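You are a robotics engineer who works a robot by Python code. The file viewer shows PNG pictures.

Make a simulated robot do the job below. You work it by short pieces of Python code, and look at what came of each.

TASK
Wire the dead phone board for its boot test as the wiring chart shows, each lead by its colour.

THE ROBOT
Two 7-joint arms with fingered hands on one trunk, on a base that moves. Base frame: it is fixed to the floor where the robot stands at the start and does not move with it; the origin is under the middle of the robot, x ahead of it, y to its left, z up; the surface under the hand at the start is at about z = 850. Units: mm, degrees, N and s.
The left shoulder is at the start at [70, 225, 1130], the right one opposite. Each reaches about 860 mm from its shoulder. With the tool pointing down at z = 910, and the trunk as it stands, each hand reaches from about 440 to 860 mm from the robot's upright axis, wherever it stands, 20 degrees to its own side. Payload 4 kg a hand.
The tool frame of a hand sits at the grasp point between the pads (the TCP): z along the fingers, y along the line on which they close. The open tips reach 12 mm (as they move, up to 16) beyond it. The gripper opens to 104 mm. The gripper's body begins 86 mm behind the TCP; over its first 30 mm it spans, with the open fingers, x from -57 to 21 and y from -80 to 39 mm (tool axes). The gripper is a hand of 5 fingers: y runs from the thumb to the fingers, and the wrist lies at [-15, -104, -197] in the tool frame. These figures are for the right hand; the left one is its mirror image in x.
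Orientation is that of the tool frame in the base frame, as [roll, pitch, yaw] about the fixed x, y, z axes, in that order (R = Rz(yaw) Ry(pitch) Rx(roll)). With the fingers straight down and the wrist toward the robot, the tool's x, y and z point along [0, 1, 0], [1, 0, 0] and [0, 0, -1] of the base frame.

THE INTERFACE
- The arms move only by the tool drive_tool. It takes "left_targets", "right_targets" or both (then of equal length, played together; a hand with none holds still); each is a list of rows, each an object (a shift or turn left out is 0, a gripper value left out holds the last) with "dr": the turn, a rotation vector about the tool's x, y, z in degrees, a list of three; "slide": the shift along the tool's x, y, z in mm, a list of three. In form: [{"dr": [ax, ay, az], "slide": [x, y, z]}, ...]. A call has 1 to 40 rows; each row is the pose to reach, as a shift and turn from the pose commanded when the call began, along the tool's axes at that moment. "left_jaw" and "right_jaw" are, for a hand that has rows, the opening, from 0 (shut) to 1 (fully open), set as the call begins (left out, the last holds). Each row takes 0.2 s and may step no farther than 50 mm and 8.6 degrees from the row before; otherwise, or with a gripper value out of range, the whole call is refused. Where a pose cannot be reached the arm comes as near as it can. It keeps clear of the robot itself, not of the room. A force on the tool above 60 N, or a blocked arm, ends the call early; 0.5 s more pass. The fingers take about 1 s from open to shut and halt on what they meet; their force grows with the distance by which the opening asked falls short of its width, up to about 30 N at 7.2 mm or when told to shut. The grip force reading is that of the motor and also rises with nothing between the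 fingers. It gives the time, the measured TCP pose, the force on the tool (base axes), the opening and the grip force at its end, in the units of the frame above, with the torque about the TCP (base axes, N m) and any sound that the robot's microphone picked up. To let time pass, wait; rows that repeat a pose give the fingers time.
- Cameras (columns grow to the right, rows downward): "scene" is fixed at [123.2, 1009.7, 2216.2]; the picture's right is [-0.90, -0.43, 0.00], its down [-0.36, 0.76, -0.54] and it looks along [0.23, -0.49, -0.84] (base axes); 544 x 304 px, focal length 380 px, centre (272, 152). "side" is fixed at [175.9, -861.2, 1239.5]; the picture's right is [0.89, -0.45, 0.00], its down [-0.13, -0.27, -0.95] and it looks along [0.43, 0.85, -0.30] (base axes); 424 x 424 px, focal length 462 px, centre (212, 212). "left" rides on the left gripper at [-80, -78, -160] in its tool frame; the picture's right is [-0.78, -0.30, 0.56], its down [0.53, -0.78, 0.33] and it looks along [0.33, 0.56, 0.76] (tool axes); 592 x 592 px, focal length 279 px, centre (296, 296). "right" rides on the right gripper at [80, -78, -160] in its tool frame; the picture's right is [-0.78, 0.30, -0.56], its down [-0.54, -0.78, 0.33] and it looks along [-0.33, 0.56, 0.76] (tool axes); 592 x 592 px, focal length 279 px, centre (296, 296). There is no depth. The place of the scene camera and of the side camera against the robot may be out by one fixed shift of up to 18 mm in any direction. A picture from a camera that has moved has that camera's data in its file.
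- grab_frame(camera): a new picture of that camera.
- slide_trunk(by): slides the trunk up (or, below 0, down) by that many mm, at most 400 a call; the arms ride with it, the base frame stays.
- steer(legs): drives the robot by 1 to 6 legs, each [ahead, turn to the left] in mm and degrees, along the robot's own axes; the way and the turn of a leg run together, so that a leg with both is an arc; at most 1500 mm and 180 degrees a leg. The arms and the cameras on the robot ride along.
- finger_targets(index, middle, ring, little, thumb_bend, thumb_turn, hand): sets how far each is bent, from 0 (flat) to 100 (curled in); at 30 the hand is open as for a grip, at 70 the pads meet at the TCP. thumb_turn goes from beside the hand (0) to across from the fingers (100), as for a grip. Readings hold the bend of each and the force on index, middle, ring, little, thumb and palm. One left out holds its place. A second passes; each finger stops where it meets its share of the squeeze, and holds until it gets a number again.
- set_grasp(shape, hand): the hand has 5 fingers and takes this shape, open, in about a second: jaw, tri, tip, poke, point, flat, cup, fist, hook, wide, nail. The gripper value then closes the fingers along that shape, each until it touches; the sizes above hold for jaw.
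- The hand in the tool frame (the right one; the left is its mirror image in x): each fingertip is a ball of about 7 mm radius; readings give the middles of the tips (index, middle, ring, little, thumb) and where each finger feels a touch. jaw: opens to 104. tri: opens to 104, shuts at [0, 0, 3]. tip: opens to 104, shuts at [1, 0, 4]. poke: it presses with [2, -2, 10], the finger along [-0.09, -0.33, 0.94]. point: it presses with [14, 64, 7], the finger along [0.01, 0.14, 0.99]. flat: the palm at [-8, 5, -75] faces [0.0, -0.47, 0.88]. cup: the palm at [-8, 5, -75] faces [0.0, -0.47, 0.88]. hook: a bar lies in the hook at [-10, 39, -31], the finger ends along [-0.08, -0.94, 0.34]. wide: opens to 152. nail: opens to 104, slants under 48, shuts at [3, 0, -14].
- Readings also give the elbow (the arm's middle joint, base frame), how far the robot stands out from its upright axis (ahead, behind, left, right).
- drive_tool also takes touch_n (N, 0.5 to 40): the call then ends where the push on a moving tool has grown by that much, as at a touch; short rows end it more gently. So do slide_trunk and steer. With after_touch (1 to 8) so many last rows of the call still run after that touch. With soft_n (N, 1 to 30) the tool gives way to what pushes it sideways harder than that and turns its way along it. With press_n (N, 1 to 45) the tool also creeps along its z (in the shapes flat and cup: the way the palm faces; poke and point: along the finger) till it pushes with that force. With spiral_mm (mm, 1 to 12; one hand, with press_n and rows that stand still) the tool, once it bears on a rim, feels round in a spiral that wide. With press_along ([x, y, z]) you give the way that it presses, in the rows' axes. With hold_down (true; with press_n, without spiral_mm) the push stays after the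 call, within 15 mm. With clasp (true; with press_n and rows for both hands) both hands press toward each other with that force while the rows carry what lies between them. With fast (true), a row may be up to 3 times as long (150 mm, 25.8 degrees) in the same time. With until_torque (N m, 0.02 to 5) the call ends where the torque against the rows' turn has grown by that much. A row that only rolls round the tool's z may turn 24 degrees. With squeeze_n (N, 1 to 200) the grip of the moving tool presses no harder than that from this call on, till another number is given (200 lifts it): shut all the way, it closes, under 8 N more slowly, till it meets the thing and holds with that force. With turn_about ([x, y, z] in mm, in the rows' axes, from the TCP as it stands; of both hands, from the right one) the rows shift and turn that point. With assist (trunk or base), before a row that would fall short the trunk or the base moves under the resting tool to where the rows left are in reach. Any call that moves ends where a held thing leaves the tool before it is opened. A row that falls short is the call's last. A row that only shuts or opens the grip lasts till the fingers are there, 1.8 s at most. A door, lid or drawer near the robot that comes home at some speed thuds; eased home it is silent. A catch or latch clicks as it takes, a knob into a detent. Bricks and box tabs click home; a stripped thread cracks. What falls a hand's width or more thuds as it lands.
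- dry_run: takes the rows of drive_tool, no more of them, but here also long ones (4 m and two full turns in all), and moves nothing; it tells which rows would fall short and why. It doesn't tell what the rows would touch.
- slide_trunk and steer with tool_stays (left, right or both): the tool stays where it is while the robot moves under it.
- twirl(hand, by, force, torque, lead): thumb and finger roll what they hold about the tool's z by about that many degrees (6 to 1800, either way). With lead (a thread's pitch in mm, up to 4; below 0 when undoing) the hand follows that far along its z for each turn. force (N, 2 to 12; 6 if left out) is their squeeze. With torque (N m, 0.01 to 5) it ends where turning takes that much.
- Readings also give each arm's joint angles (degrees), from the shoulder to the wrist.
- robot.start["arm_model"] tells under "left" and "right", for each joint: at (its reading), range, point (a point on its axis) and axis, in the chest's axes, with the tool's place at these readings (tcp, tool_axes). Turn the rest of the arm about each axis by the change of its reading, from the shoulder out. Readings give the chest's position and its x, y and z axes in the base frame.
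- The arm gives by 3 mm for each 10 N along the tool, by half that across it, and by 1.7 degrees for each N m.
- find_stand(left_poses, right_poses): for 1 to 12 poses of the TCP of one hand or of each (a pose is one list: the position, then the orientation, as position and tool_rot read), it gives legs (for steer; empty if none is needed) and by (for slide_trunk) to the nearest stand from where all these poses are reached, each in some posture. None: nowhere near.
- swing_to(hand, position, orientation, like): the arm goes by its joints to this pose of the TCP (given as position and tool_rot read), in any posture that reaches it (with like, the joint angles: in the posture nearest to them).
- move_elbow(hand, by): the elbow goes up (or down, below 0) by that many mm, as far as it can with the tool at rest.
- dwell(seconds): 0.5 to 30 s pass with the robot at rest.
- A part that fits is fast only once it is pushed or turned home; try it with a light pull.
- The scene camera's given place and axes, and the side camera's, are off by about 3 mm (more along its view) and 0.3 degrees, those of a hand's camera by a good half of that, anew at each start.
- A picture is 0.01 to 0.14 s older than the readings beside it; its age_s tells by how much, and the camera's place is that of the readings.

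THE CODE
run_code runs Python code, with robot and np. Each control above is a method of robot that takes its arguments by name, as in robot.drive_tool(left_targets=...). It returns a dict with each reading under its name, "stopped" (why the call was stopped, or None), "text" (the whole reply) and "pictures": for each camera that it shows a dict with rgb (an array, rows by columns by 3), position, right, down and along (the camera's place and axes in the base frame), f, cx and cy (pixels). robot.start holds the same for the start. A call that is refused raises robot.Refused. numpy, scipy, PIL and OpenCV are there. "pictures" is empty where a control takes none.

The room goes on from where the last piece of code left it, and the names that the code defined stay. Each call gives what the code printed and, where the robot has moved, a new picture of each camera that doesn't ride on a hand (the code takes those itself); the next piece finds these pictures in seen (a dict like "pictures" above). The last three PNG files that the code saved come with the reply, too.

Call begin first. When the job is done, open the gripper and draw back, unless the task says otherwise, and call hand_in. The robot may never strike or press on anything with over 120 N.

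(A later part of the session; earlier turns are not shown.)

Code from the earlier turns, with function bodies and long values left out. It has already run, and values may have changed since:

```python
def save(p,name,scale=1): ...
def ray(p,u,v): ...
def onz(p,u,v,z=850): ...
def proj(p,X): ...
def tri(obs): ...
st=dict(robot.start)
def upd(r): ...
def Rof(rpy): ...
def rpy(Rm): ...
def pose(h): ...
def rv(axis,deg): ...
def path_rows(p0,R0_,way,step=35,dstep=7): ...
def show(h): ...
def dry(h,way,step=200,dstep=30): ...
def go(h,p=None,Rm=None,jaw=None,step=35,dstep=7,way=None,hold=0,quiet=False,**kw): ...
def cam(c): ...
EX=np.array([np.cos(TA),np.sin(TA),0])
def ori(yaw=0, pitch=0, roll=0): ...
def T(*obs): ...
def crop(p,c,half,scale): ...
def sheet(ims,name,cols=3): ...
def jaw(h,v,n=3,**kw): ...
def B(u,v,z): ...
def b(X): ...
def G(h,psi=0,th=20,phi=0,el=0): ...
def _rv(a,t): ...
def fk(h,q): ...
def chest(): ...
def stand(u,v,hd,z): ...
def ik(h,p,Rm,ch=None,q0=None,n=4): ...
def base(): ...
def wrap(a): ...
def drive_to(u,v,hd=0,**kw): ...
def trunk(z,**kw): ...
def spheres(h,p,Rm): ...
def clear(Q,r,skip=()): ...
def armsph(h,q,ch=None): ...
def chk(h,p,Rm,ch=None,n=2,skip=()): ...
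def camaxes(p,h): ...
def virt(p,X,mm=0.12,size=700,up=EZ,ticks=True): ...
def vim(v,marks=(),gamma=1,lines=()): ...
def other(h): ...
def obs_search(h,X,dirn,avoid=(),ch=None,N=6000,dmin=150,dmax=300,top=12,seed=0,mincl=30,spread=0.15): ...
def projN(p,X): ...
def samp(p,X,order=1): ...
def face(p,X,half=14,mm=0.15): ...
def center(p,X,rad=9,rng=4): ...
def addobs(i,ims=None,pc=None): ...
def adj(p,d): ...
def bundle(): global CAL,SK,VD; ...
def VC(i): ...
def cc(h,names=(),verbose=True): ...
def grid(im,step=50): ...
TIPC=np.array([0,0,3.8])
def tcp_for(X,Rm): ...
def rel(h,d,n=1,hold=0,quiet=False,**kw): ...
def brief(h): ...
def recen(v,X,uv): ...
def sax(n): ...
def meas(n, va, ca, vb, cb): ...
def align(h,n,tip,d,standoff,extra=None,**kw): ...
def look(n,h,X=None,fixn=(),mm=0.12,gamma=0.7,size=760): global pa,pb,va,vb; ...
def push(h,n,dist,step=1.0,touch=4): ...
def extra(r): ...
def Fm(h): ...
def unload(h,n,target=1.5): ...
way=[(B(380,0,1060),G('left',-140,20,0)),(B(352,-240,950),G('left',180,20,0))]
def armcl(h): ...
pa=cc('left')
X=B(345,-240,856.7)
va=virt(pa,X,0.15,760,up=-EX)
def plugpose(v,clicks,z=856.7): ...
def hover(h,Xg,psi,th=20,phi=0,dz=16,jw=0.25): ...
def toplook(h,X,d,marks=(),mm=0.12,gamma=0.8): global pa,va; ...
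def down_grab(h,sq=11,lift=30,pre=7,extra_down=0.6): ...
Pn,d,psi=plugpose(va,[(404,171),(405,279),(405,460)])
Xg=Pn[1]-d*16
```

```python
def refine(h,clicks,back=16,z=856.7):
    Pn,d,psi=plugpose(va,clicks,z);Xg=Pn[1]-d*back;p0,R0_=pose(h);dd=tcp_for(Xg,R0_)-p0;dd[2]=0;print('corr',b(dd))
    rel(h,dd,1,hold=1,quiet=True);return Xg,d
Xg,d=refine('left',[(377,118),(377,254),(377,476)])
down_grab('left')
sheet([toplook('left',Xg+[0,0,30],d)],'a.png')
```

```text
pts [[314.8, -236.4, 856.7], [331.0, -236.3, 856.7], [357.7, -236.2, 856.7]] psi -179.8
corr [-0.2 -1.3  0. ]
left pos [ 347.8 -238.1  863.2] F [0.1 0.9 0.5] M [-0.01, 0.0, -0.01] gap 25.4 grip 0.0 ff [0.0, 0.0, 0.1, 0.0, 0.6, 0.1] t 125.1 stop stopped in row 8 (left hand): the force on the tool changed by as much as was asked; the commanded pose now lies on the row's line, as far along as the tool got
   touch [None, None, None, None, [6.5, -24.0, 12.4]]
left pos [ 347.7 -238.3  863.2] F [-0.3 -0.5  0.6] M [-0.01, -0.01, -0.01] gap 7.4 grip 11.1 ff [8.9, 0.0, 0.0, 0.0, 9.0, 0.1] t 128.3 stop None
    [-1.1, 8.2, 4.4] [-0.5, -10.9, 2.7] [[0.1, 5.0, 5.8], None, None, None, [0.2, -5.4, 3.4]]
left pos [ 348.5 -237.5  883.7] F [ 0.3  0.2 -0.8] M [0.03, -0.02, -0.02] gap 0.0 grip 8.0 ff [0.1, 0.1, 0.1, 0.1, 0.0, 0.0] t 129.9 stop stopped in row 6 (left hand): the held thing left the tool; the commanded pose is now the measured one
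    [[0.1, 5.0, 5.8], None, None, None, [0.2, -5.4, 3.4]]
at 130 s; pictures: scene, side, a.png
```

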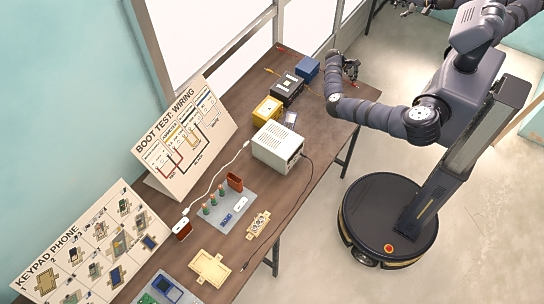

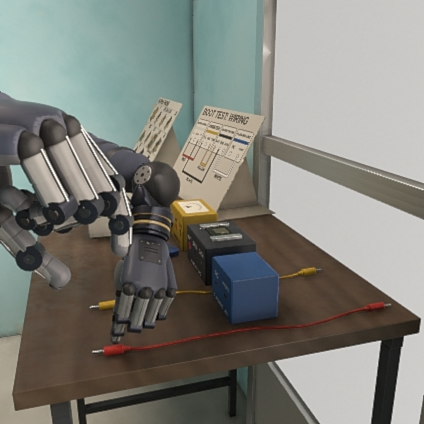

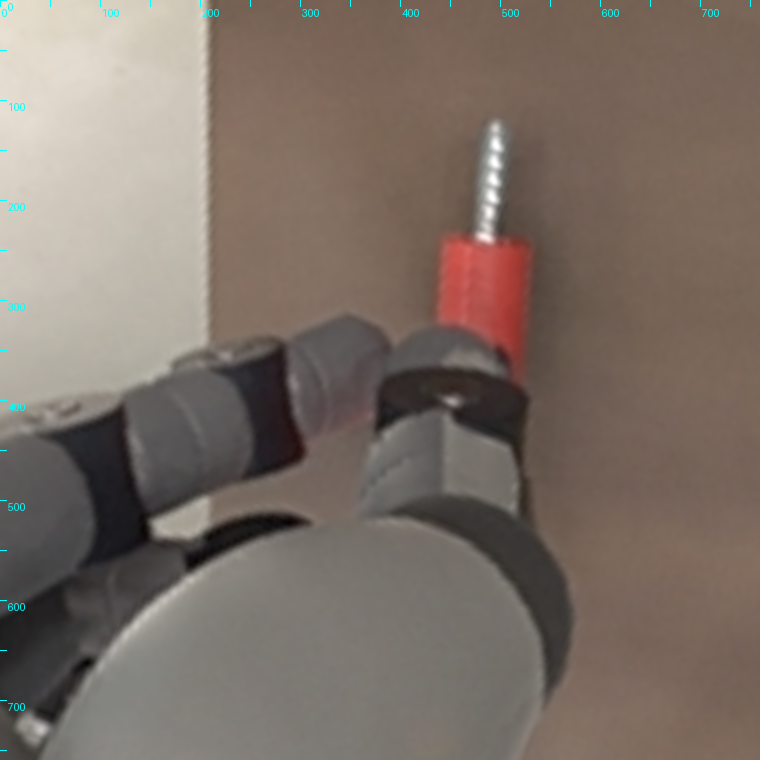

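```python
jaw('left',0.25,2)
av=[(B(347,-238,862),G('left',180,20,0)),(B(347,-238,900),G('left',180,20,0)),(B(347,-238,850),G('left',180,5,0))]
oo=obs_search('right',B(340,-238,862),B(-1,-0.15,0.15),av,dmin=130,dmax=260,N=9000,top=30,mincl=25)
```

```text
156 tcp [ 360.2 -342.1  848.3] rpy [127.9  -4.2  76.6] {'q': array([ -9.,  53., -46., 109., -79., -56., 126.]), 'err': 0.0, 'margin': 35, 'elb': array([ -47., -541., 1040.]), 'wr': array([ 140., -345.,  886.])} cl 28 51.9 cam [ 191.5 -253.7  890.9] [-156.   -40.7]
156 tcp [ 357.7 -341.9  871.8] rpy [125.3   9.9  80.8] {'q': array([ -7.,  57., -49., 112., -81., -57., 115.]), 'err': 0.0, 'margin': 32, 'elb': array([ -39., -556., 1060.]), 'wr': array([ 136., -353.,  903.])} cl 28 62.6 cam [ 181.4 -259.5  886.3] [-148.9  -48.1]
160 tcp [ 343.3 -361.4  810.4] rpy [149.1   2.2  68.6] {'q': array([ -7.,  54., -44., 116., -44., -58.,  97.]), 'err': 0.0, 'margin': 28, 'elb': array([ -40., -545., 1044.]), 'wr': array([ 154., -333.,  927.])} cl 37 57.1 cam [ 214.6 -248.9  904.7] [-154.6 -135.8]
at 131 s; pictures: scene, side
```

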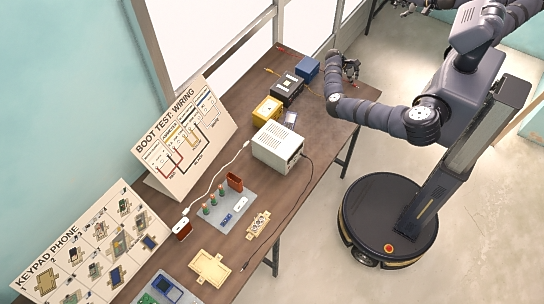

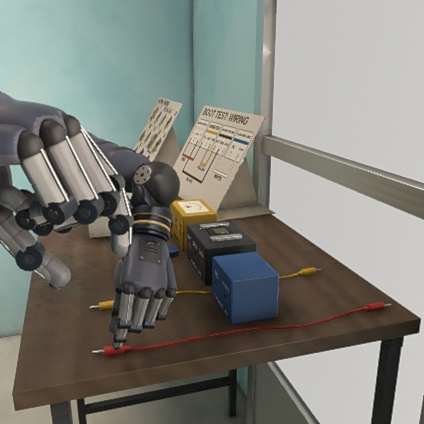

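```python
p,Rm=oo[1];p=p+B(0,-12,5)
way=[(p+B(-5,-70,70),Rm),(p,Rm)]
print(dry('right',way));go('right',way=way);print(armcl('right'))
def tipsview(h,mm=0.1,gamma=0.8,dz=-6):
    p0,R0_=pose(h);q=cc(other(h));v=virt(q,p0+R0_@[0,0,dz],mm,760);return grid(vim(v,gamma=gamma,marks=[p0+R0_@np.array(st[h+'_fingertips'][k]) for k in(0,4)]+[p0]))
Rg=G('left',180,8,0)
go('left',B(347,-237,885),Rg,quiet=True)
ims=[]
jaw('left',0.25,2);ims.append(tipsview('left'))
jaw('left',0.11,2);ims.append(tipsview('left'))
go('left',B(347,-237,900),Rg,quiet=True)
upd(robot.set_grasp(shape='nail',hand='left'))
jaw('left',0.22,3);go('left',B(347,-237,875),Rg,quiet=True);ims.append(tipsview('left',dz=-15));print(st['left_fingertips'])
jaw('left',0.11,2);ims.append(tipsview('left',dz=-15));print(st['left_fingertips'])
sheet(ims,'a.png',2)
```

```text
every row is in reach
right fingertips at the last pose, as now bent (base frame): [[308.0, -410.0, 892.0], [251.0, -408.0, 902.0], [241.0, -422.0, 907.0], [233.0, -431.0, 912.0], [280.0, -412.0, 856.0]]
right pos [290.4, -410.7, 875.6] rot [125.0, 9.8, 80.7] F [-0.2, 0.4, -1.0] gap 29.0 grip 0.0 ff [0.0, 0.1, 0.0, 0.0, 0.0, 0.1] q [51.8, 62.6, -122.5, 112.4, -66.0, -85.2, 125.8] elb [-1.2, -576.7, 1139.1] t 133.5 stop None
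   err [-3.3 -2.1 -1.2] 0.3
(76.0, 'table', 4)
[[-2.9, 18.6, -14.2], [9.2, -4.2, -48.0], [24.5, -6.3, -54.8], [35.7, -7.5, -62.0], [-1.9, -18.5, -15.2]]
[[-3.7, 12.1, -14.2], [8.5, -3.9, -47.4], [24.5, -6.3, -54.8], [35.7, -7.5, -62.0], [-3.1, -13.3, -15.4]]
at 142 s; pictures: scene, side, a.png
```

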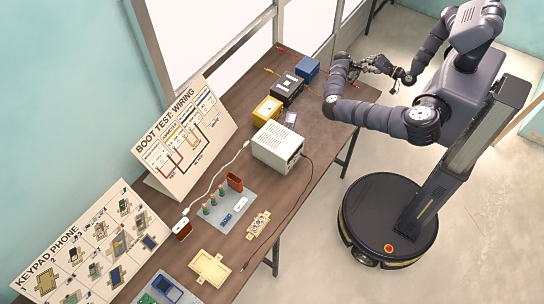

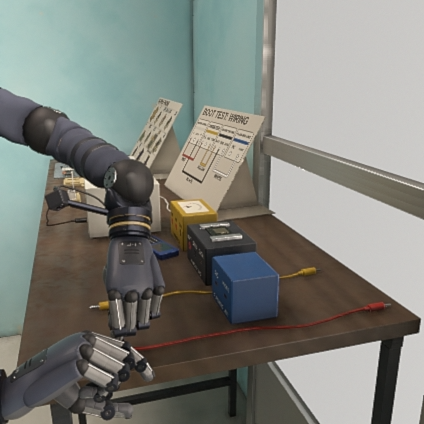

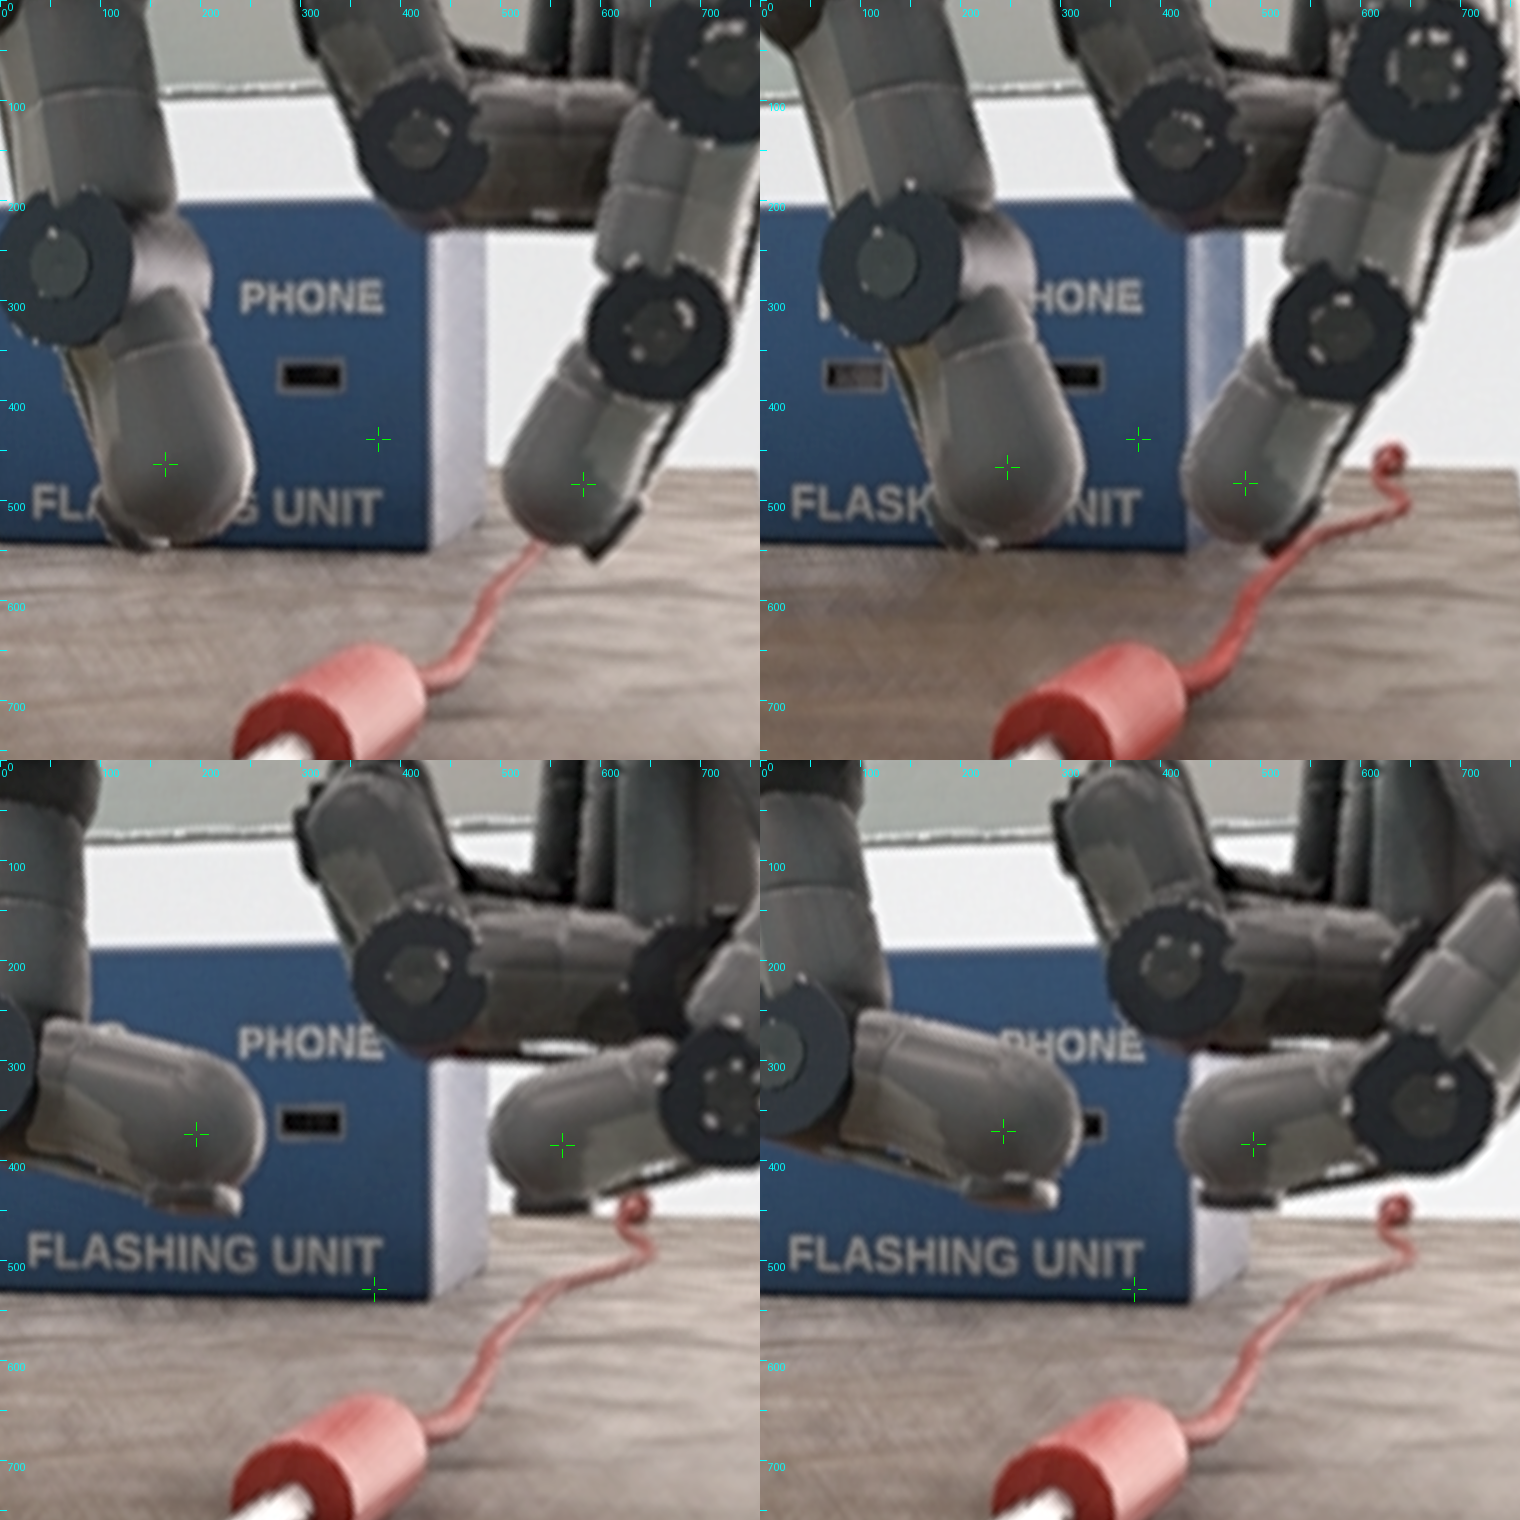

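```python
def tipc(h):
    return np.array([-2.8 if h=='left' else 2.6,0,-14.6]) if st[h+'_shape']=='nail' else np.array([0,0,3.8])
def tcp_for(X,Rm,h='left'): return np.array(X,float)-Rm@tipc(h)
def hover(h,Xg,psi,th=8,phi=0,dz=18,jw=0.22):
    Rg=G(h,psi,th,phi);go(h,tcp_for(Xg+[0,0,dz],Rg,h),Rg,jaw=jw,step=10,dstep=4,hold=1,quiet=True);brief(h)
def refine(h,clicks,back=16,z=856.2):
    Pn,d,psi=plugpose(va,clicks,z);Xg=Pn[1]-d*back;p0,R0_=pose(h);dd=tcp_for(Xg,R0_,h)-p0;dd[2]=0;print('corr',b(dd))
    rel(h,dd,1,hold=1,quiet=True);return Xg,d
hover('left',B(346,-234,856.2),178,dz=22,jw=0.24)
sheet([toplook('left',B(346,-234,856.2),-EX)],'a.png')
```

```text
left pos [ 346.  -233.4  864.4] F [-0.2 -0.8  0.9] M [0.06, 0.01, 0.02] gap 24.7 grip 0.1 ff [0.1, 0.0, 0.0, 0.1, 0.1, 0.0] t 142.4 stop None
at 142 s; pictures: scene, side, a.png
```

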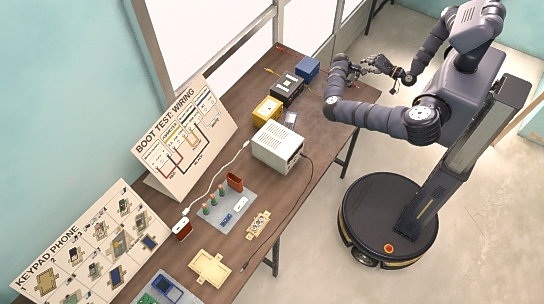

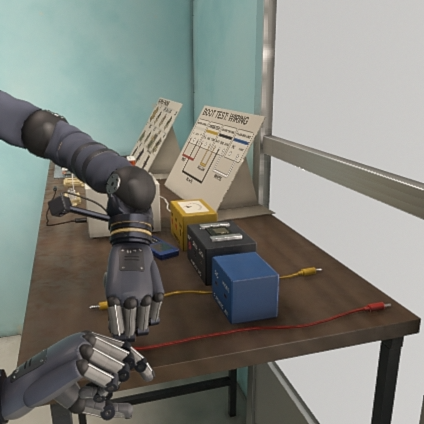

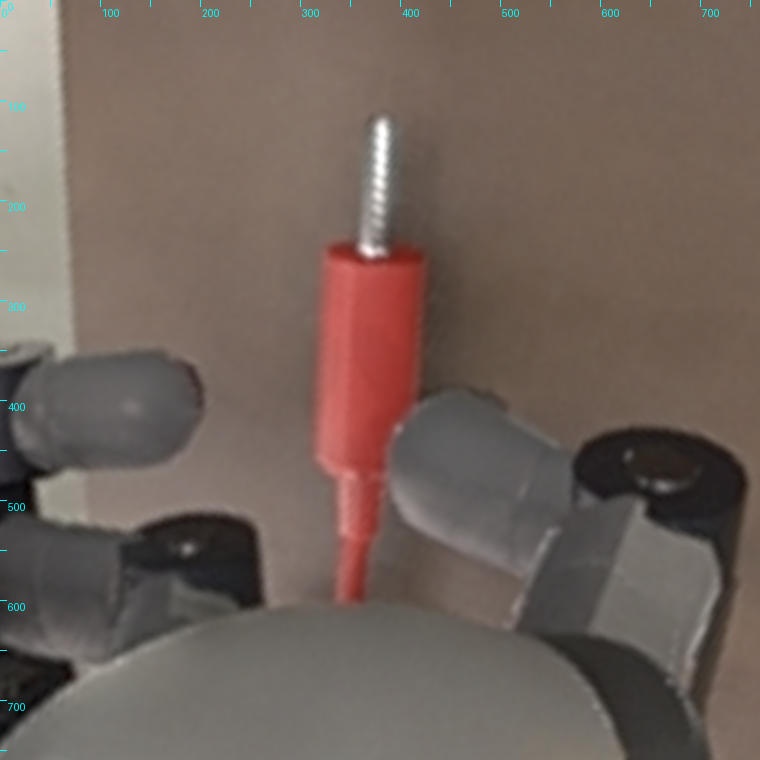

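```python
Xg,d=refine('left',[(383,114),(374,252),(363,462)],back=15)
rel('left',[0,0,-13],2,hold=1)
r=rel('left',[0,0,-14],14,touch_n=2);print(st.get('left_touch'))
def tipsworld(h):
    p0,R0_=pose(h);return [p0+R0_@np.array(st[h+'_fingertips'][k]) for k in(0,4)]
ims=[toplook('left',Xg,d,tipsworld('left')),tipsview('left',dz=-15)]
r=upd(robot.drive_tool(left_targets=[{'slide':[0,0,0]}]*5,left_jaw=0.0,squeeze_n=6,press_n=3));brief('left');print(st['left_fingertips'],st.get('left_touch'))
ims+=[toplook('left',Xg,d,tipsworld('left')),tipsview('left',dz=-15)]
sheet(ims,'a.png',2)
```

```text
pts [[314.3, -233.6, 856.2], [330.5, -234.7, 856.2], [356.7, -236.2, 856.2]] psi 176.5
corr [ 0.3 -2.3  0. ]
left pos [ 345.9 -235.6  851.3] F [-0.3  0.4 -0.1] M [0.0, -0.01, -0.01] gap 24.7 grip 0.1 ff [0.0, 0.1, 0.0, 0.0, 0.2, 0.1] t 143.9 stop None
left pos [ 346.6 -235.8  842.1] F [-0.  -0.3  1.2] M [0.0, 0.0, -0.04] gap 25.1 grip 0.1 ff [0.7, 0.0, 0.0, 0.1, 0.0, 0.1] t 146.7 stop stopped in row 12 (left hand): the force on the tool changed by as much as was asked; the commanded pose now lies on the row's line, as far along as the tool got
[[-2.0, 19.2, -6.8], None, None, None, None]
left pos [ 347.1 -237.2  842.7] F [ 0.5 -1.   3.5] M [0.02, 0.02, -0.01] gap 7.9 grip 6.5 ff [6.5, 0.0, 0.1, 0.0, 6.4, 0.1] t 148.7 stop None
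[[-3.6, 9.2, -14.1], [9.4, -4.4, -55.9], [24.7, -7.0, -63.5], [36.8, -6.0, -68.6], [-3.2, -13.4, -16.0]] [[-2.8, 4.7, -12.9], None, None, None, [-1.9, -7.9, -13.7]]
at 149 s; pictures: scene, side, a.png
```

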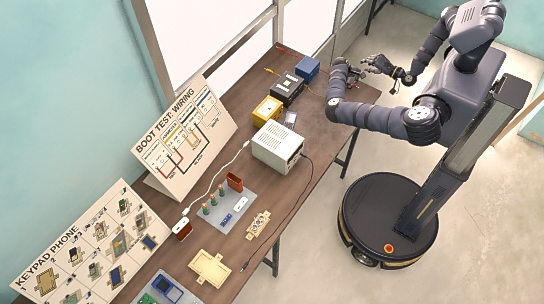

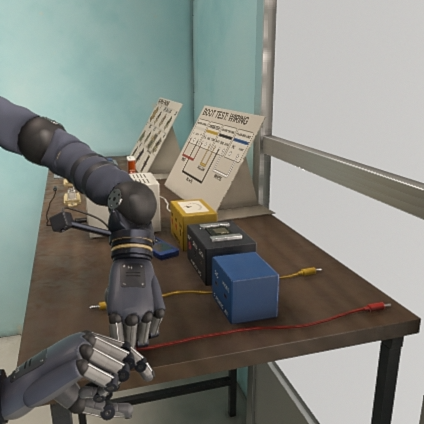

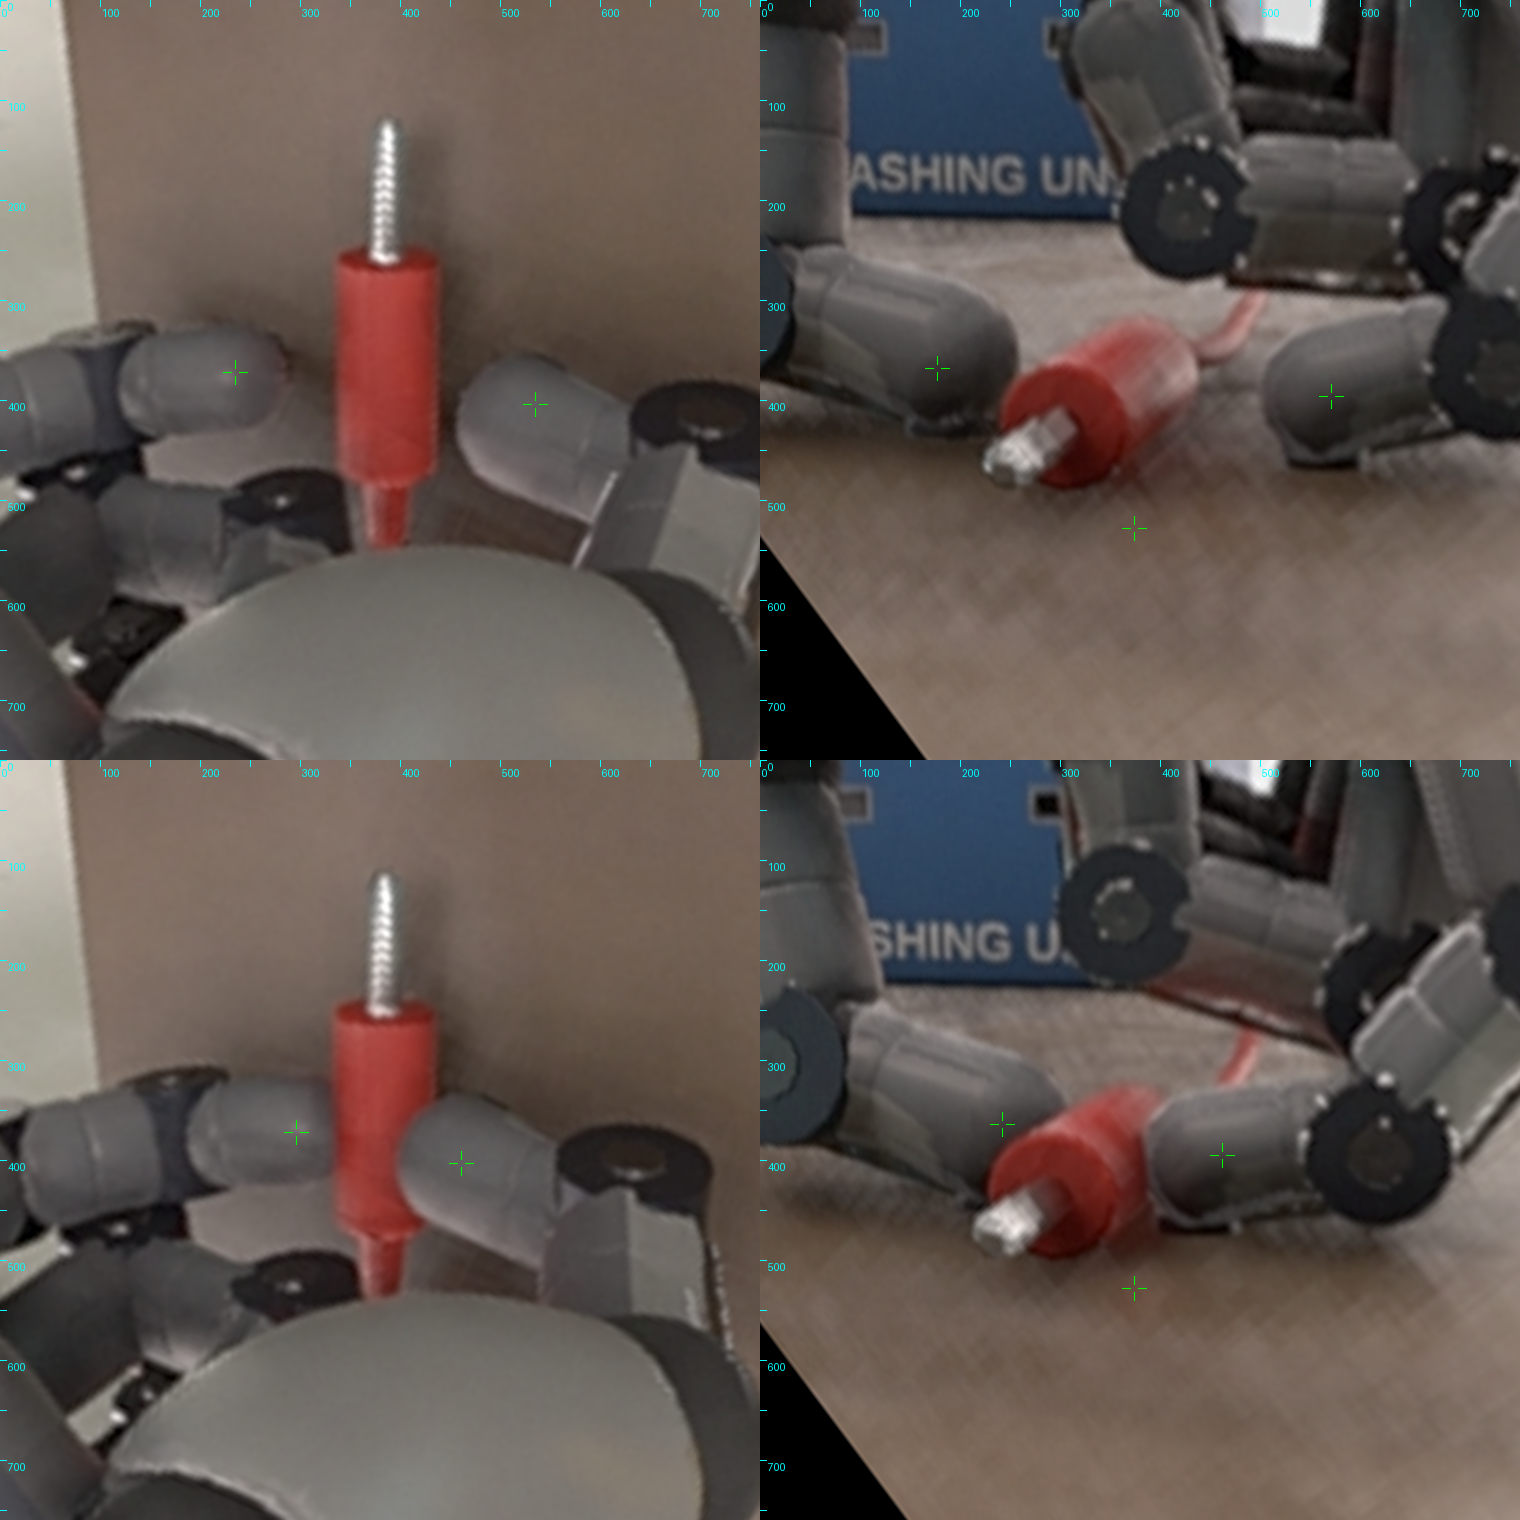

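```python
def hold(h): print('   gap',st[h+'_finger_gap'],'grip',st[h+'_grip_force'],'ff',st[h+'_finger forces'][0],st[h+'_finger forces'][4],st[h+'_fingertips'][0],st[h+'_fingertips'][4],st.get(h+'_touch'))
rel('left',[0,0,16],3,hold=1);hold('left')
ims=[toplook('left',Xg+[0,0,15],d),tipsview('left',dz=-15)]
for i in range(2):
    upd(robot.dwell(seconds=3));hold('left')
ims+=[toplook('left',Xg+[0,0,15],d),tipsview('left',dz=-15)]
sheet(ims,'a.png',2)
```

```text
left pos [ 345.4 -236.3  857.2] F [-0.3 -0.1 -0.6] M [0.01, -0.01, -0.01] gap 7.2 grip 5.8 ff [4.7, 0.1, 0.0, 0.0, 4.9, 0.1] t 149.7 stop None
   gap 7.2 grip 5.8 ff 4.7 4.9 [-3.6, 9.2, -14.1] [-2.3, -12.7, -15.5] [[-4.1, 5.9, -13.1], None, None, None, [-2.4, -7.6, -12.7]]
   gap 7.2 grip 6.5 ff 4.7 4.9 [-3.6, 9.2, -14.1] [-2.3, -12.7, -15.5] [[-3.8, 4.1, -13.2], None, None, None, [-2.5, -7.0, -14.5]]
   gap 7.2 grip 5.5 ff 4.8 4.9 [-3.6, 9.2, -14.1] [-2.3, -12.7, -15.5] [[-4.7, 4.6, -12.7], None, None, None, [-3.4, -6.8, -13.8]]
at 156 s; pictures: scene, side, a.png
```

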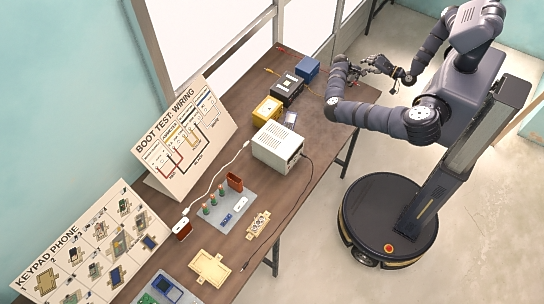

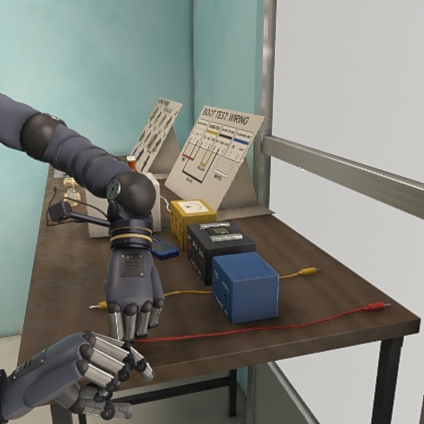

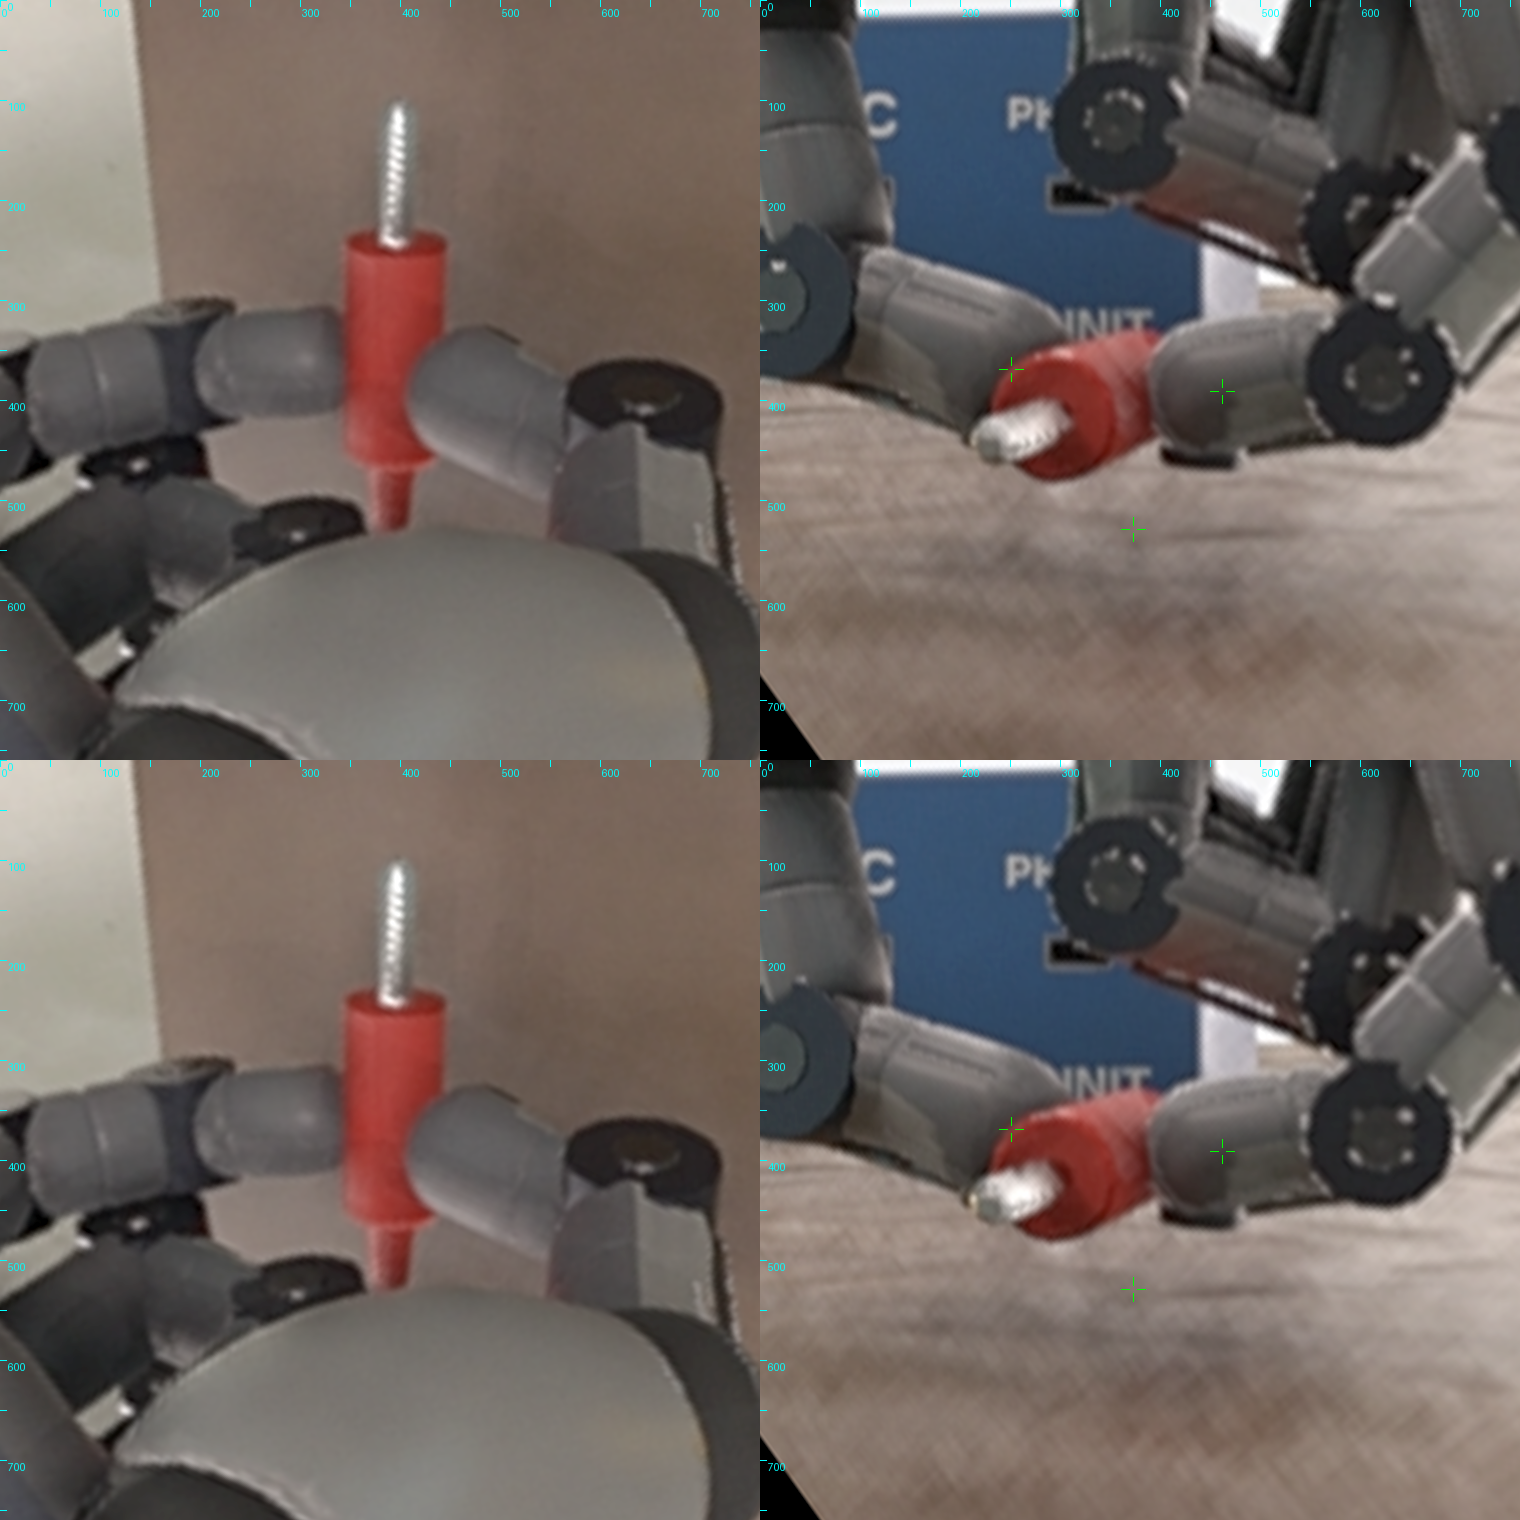

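```python
jaw('left',0.0,4,squeeze_n=10);hold('left')
upd(robot.dwell(seconds=3));hold('left')
ims=[toplook('left',Xg+[0,0,15],d),tipsview('left',dz=-15)]
sheet(ims,'a.png',2)
```

```text
gap 5.6 grip 10.0 ff 8.9 8.9 [-3.6, 9.2, -14.1] [-2.3, -12.7, -15.5] [[-3.2, 3.7, -13.5], None, None, None, [-3.2, -7.0, -14.2]]
   gap 5.6 grip 9.9 ff 8.8 8.8 [-3.6, 9.2, -14.1] [-2.3, -12.7, -15.5] [[-2.6, 4.0, -12.2], None, None, None, [-3.2, -7.4, -13.7]]
at 160 s; pictures: scene, side, a.png
```

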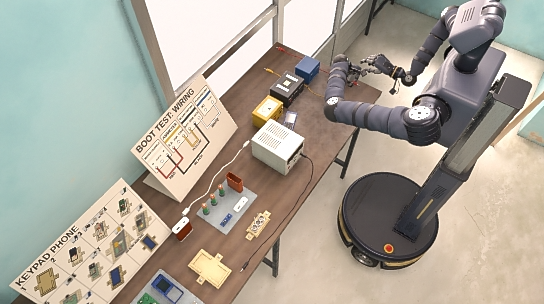

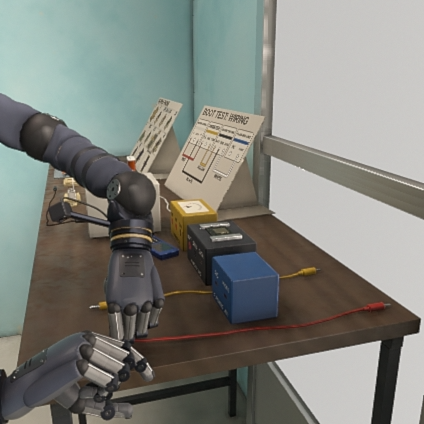

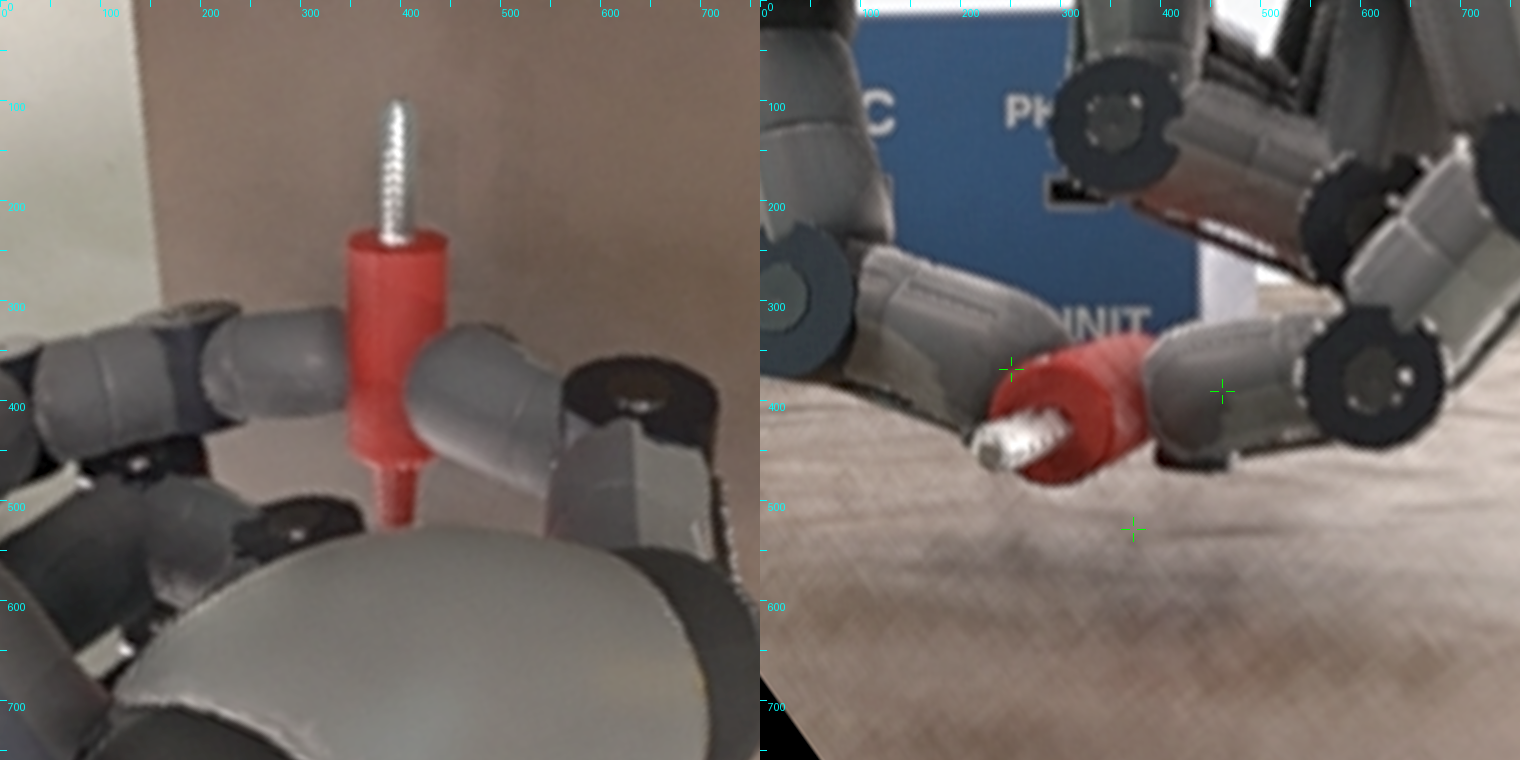

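```python
p,Rm=pose('right')
go('right',way=[(p+B(-10,-70,70),Rm),(B(250,-500,1060),ori(0,35))]);print(armcl('right'))
Rg=pose('left')[1]
way=[(B(335,-236,920),Rg),(B(290,-215,1020),G('left',190,8,0))]
print(dry('left',way));go('left',way=way,step=15,dstep=4);hold('left');print(armcl('left'))
trunk(1420);hold('left');brief('left')
save(cam('side'),'d.png',2)
```

```text
right pos [163.3, -535.3, 1062.2] rot [145.2, -0.2, 80.3] F [-0.3, 0.0, 0.3] gap 29.0 grip 0.1 ff [0.0, 0.1, 0.0, 0.0, 0.0, 0.1] q [62.6, 129.4, -100.0, 139.8, -62.6, -19.1, 144.8] elb [-295.0, -511.8, 1337.0] t 161.8 stop None
   err [ 0.2 -0.6  2.2] 0.3
(369.5, 'table', 4)
every row is in reach
left fingertips at the last pose, as now bent (base frame): [[249.0, -268.0, 1035.0], [267.0, -256.0, 1077.0], [284.0, -254.0, 1081.0], [297.0, -252.0, 1084.0], [249.0, -246.0, 1035.0]]
left pos [248.1, -258.6, 1020.4] rot [179.7, 7.9, 0.6] F [1.1, 1.0, 0.3] gap 5.7 grip 9.5 ff [8.7, 0.1, 0.0, 0.0, 8.8, 0.0] q [78.5, 10.6, -84.9, 101.5, 79.6, -57.1, 12.7] elb [324.3, 155.8, 1190.9] t 164.9 stop None
   err [-2.   1.8  0.4] 0.4
   gap 5.7 grip 9.5 ff 8.7 8.8 [-5.2, 8.1, -14.2] [-2.3, -12.7, -15.5] [[-3.8, 4.2, -13.1], None, None, None, [-2.5, -7.2, -14.3]]
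(153.4, 'supply', 0)
trunk [-100.   -61.2    0.1 1417. ] None
   gap 5.6 grip 9.8 ff 8.8 9.1 [-3.6, 8.5, -14.5] [-4.3, -14.1, -15.3] [[-3.8, 3.8, -12.9], None, None, None, [-3.4, -7.6, -14.6]]
left pos [ 289.5 -213.9 1186.3] F [-0.6 -0.5  0.5] M [-0.02, 0.0, 0.03] gap 5.6 grip 9.8 ff [8.8, 0.0, 0.0, 0.0, 9.1, 0.0] t 167.6 stop None
at 168 s; pictures: scene, side, d.png
```

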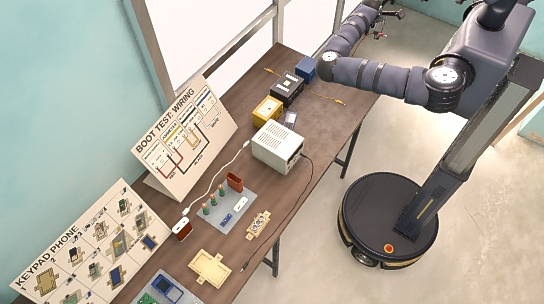

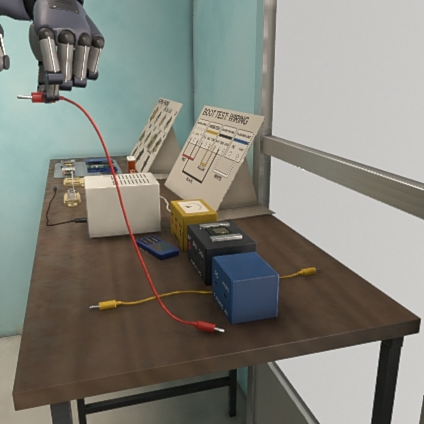

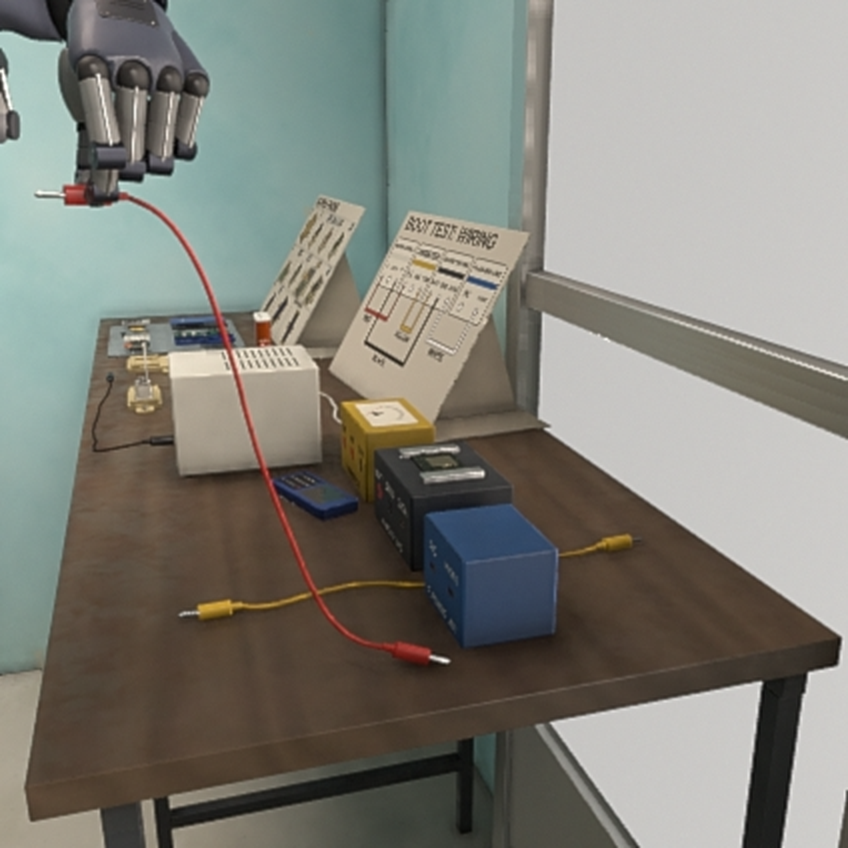

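```python
way=[(B(300,-170,1255),G('left',205,8,-10)),(B(320,-30,1265),G('left',235,8,-20)),(B(320,60,1250),G('left',255,8,-20))]
print(dry('left',way));go('left',way=way,step=12,dstep=4);hold('left');print(armcl('left'))
save(cam('side'),'d.png',2);save(cam('left'),'l.png',1.5)
```

```text
left hand would fall short: row 4 (row 4: joint 4 at its end (1 is at the shoulder); short by 69.0 mm and 15.0 degrees; the last pose is in reach with the trunk moved by -150.0 mm; with assist the robot looks for a place from which the rows are in reach)
left fingertips at the last pose, as now bent (base frame): [[327.0, 3.0, 1267.0], [313.0, 31.0, 1304.0], [318.0, 47.0, 1307.0], [320.0, 60.0, 1309.0], [309.0, 11.0, 1261.0]]
left pos [316.3, -61.6, 1260.3] rot [159.8, 7.6, 47.4] F [0.1, 0.5, -0.3] gap 5.7 grip 9.9 ff [9.3, 0.0, 0.0, 0.1, 9.2, 0.1] q [70.5, 52.9, -72.3, 143.9, 38.2, -64.8, 66.4] elb [240.4, 380.9, 1352.2] t 172.7 stop None
   err [ -9.2 -67.4  10.3] 15.2
   gap 5.7 grip 9.9 ff 9.3 9.2 [-3.6, 8.5, -14.5] [-2.9, -13.0, -14.9] [[-2.8, 3.7, -13.4], None, None, None, [-3.3, -6.5, -14.2]]
(346.2, 'supply', 0)
at 173 s; pictures: scene, side, d.png, l.png
```

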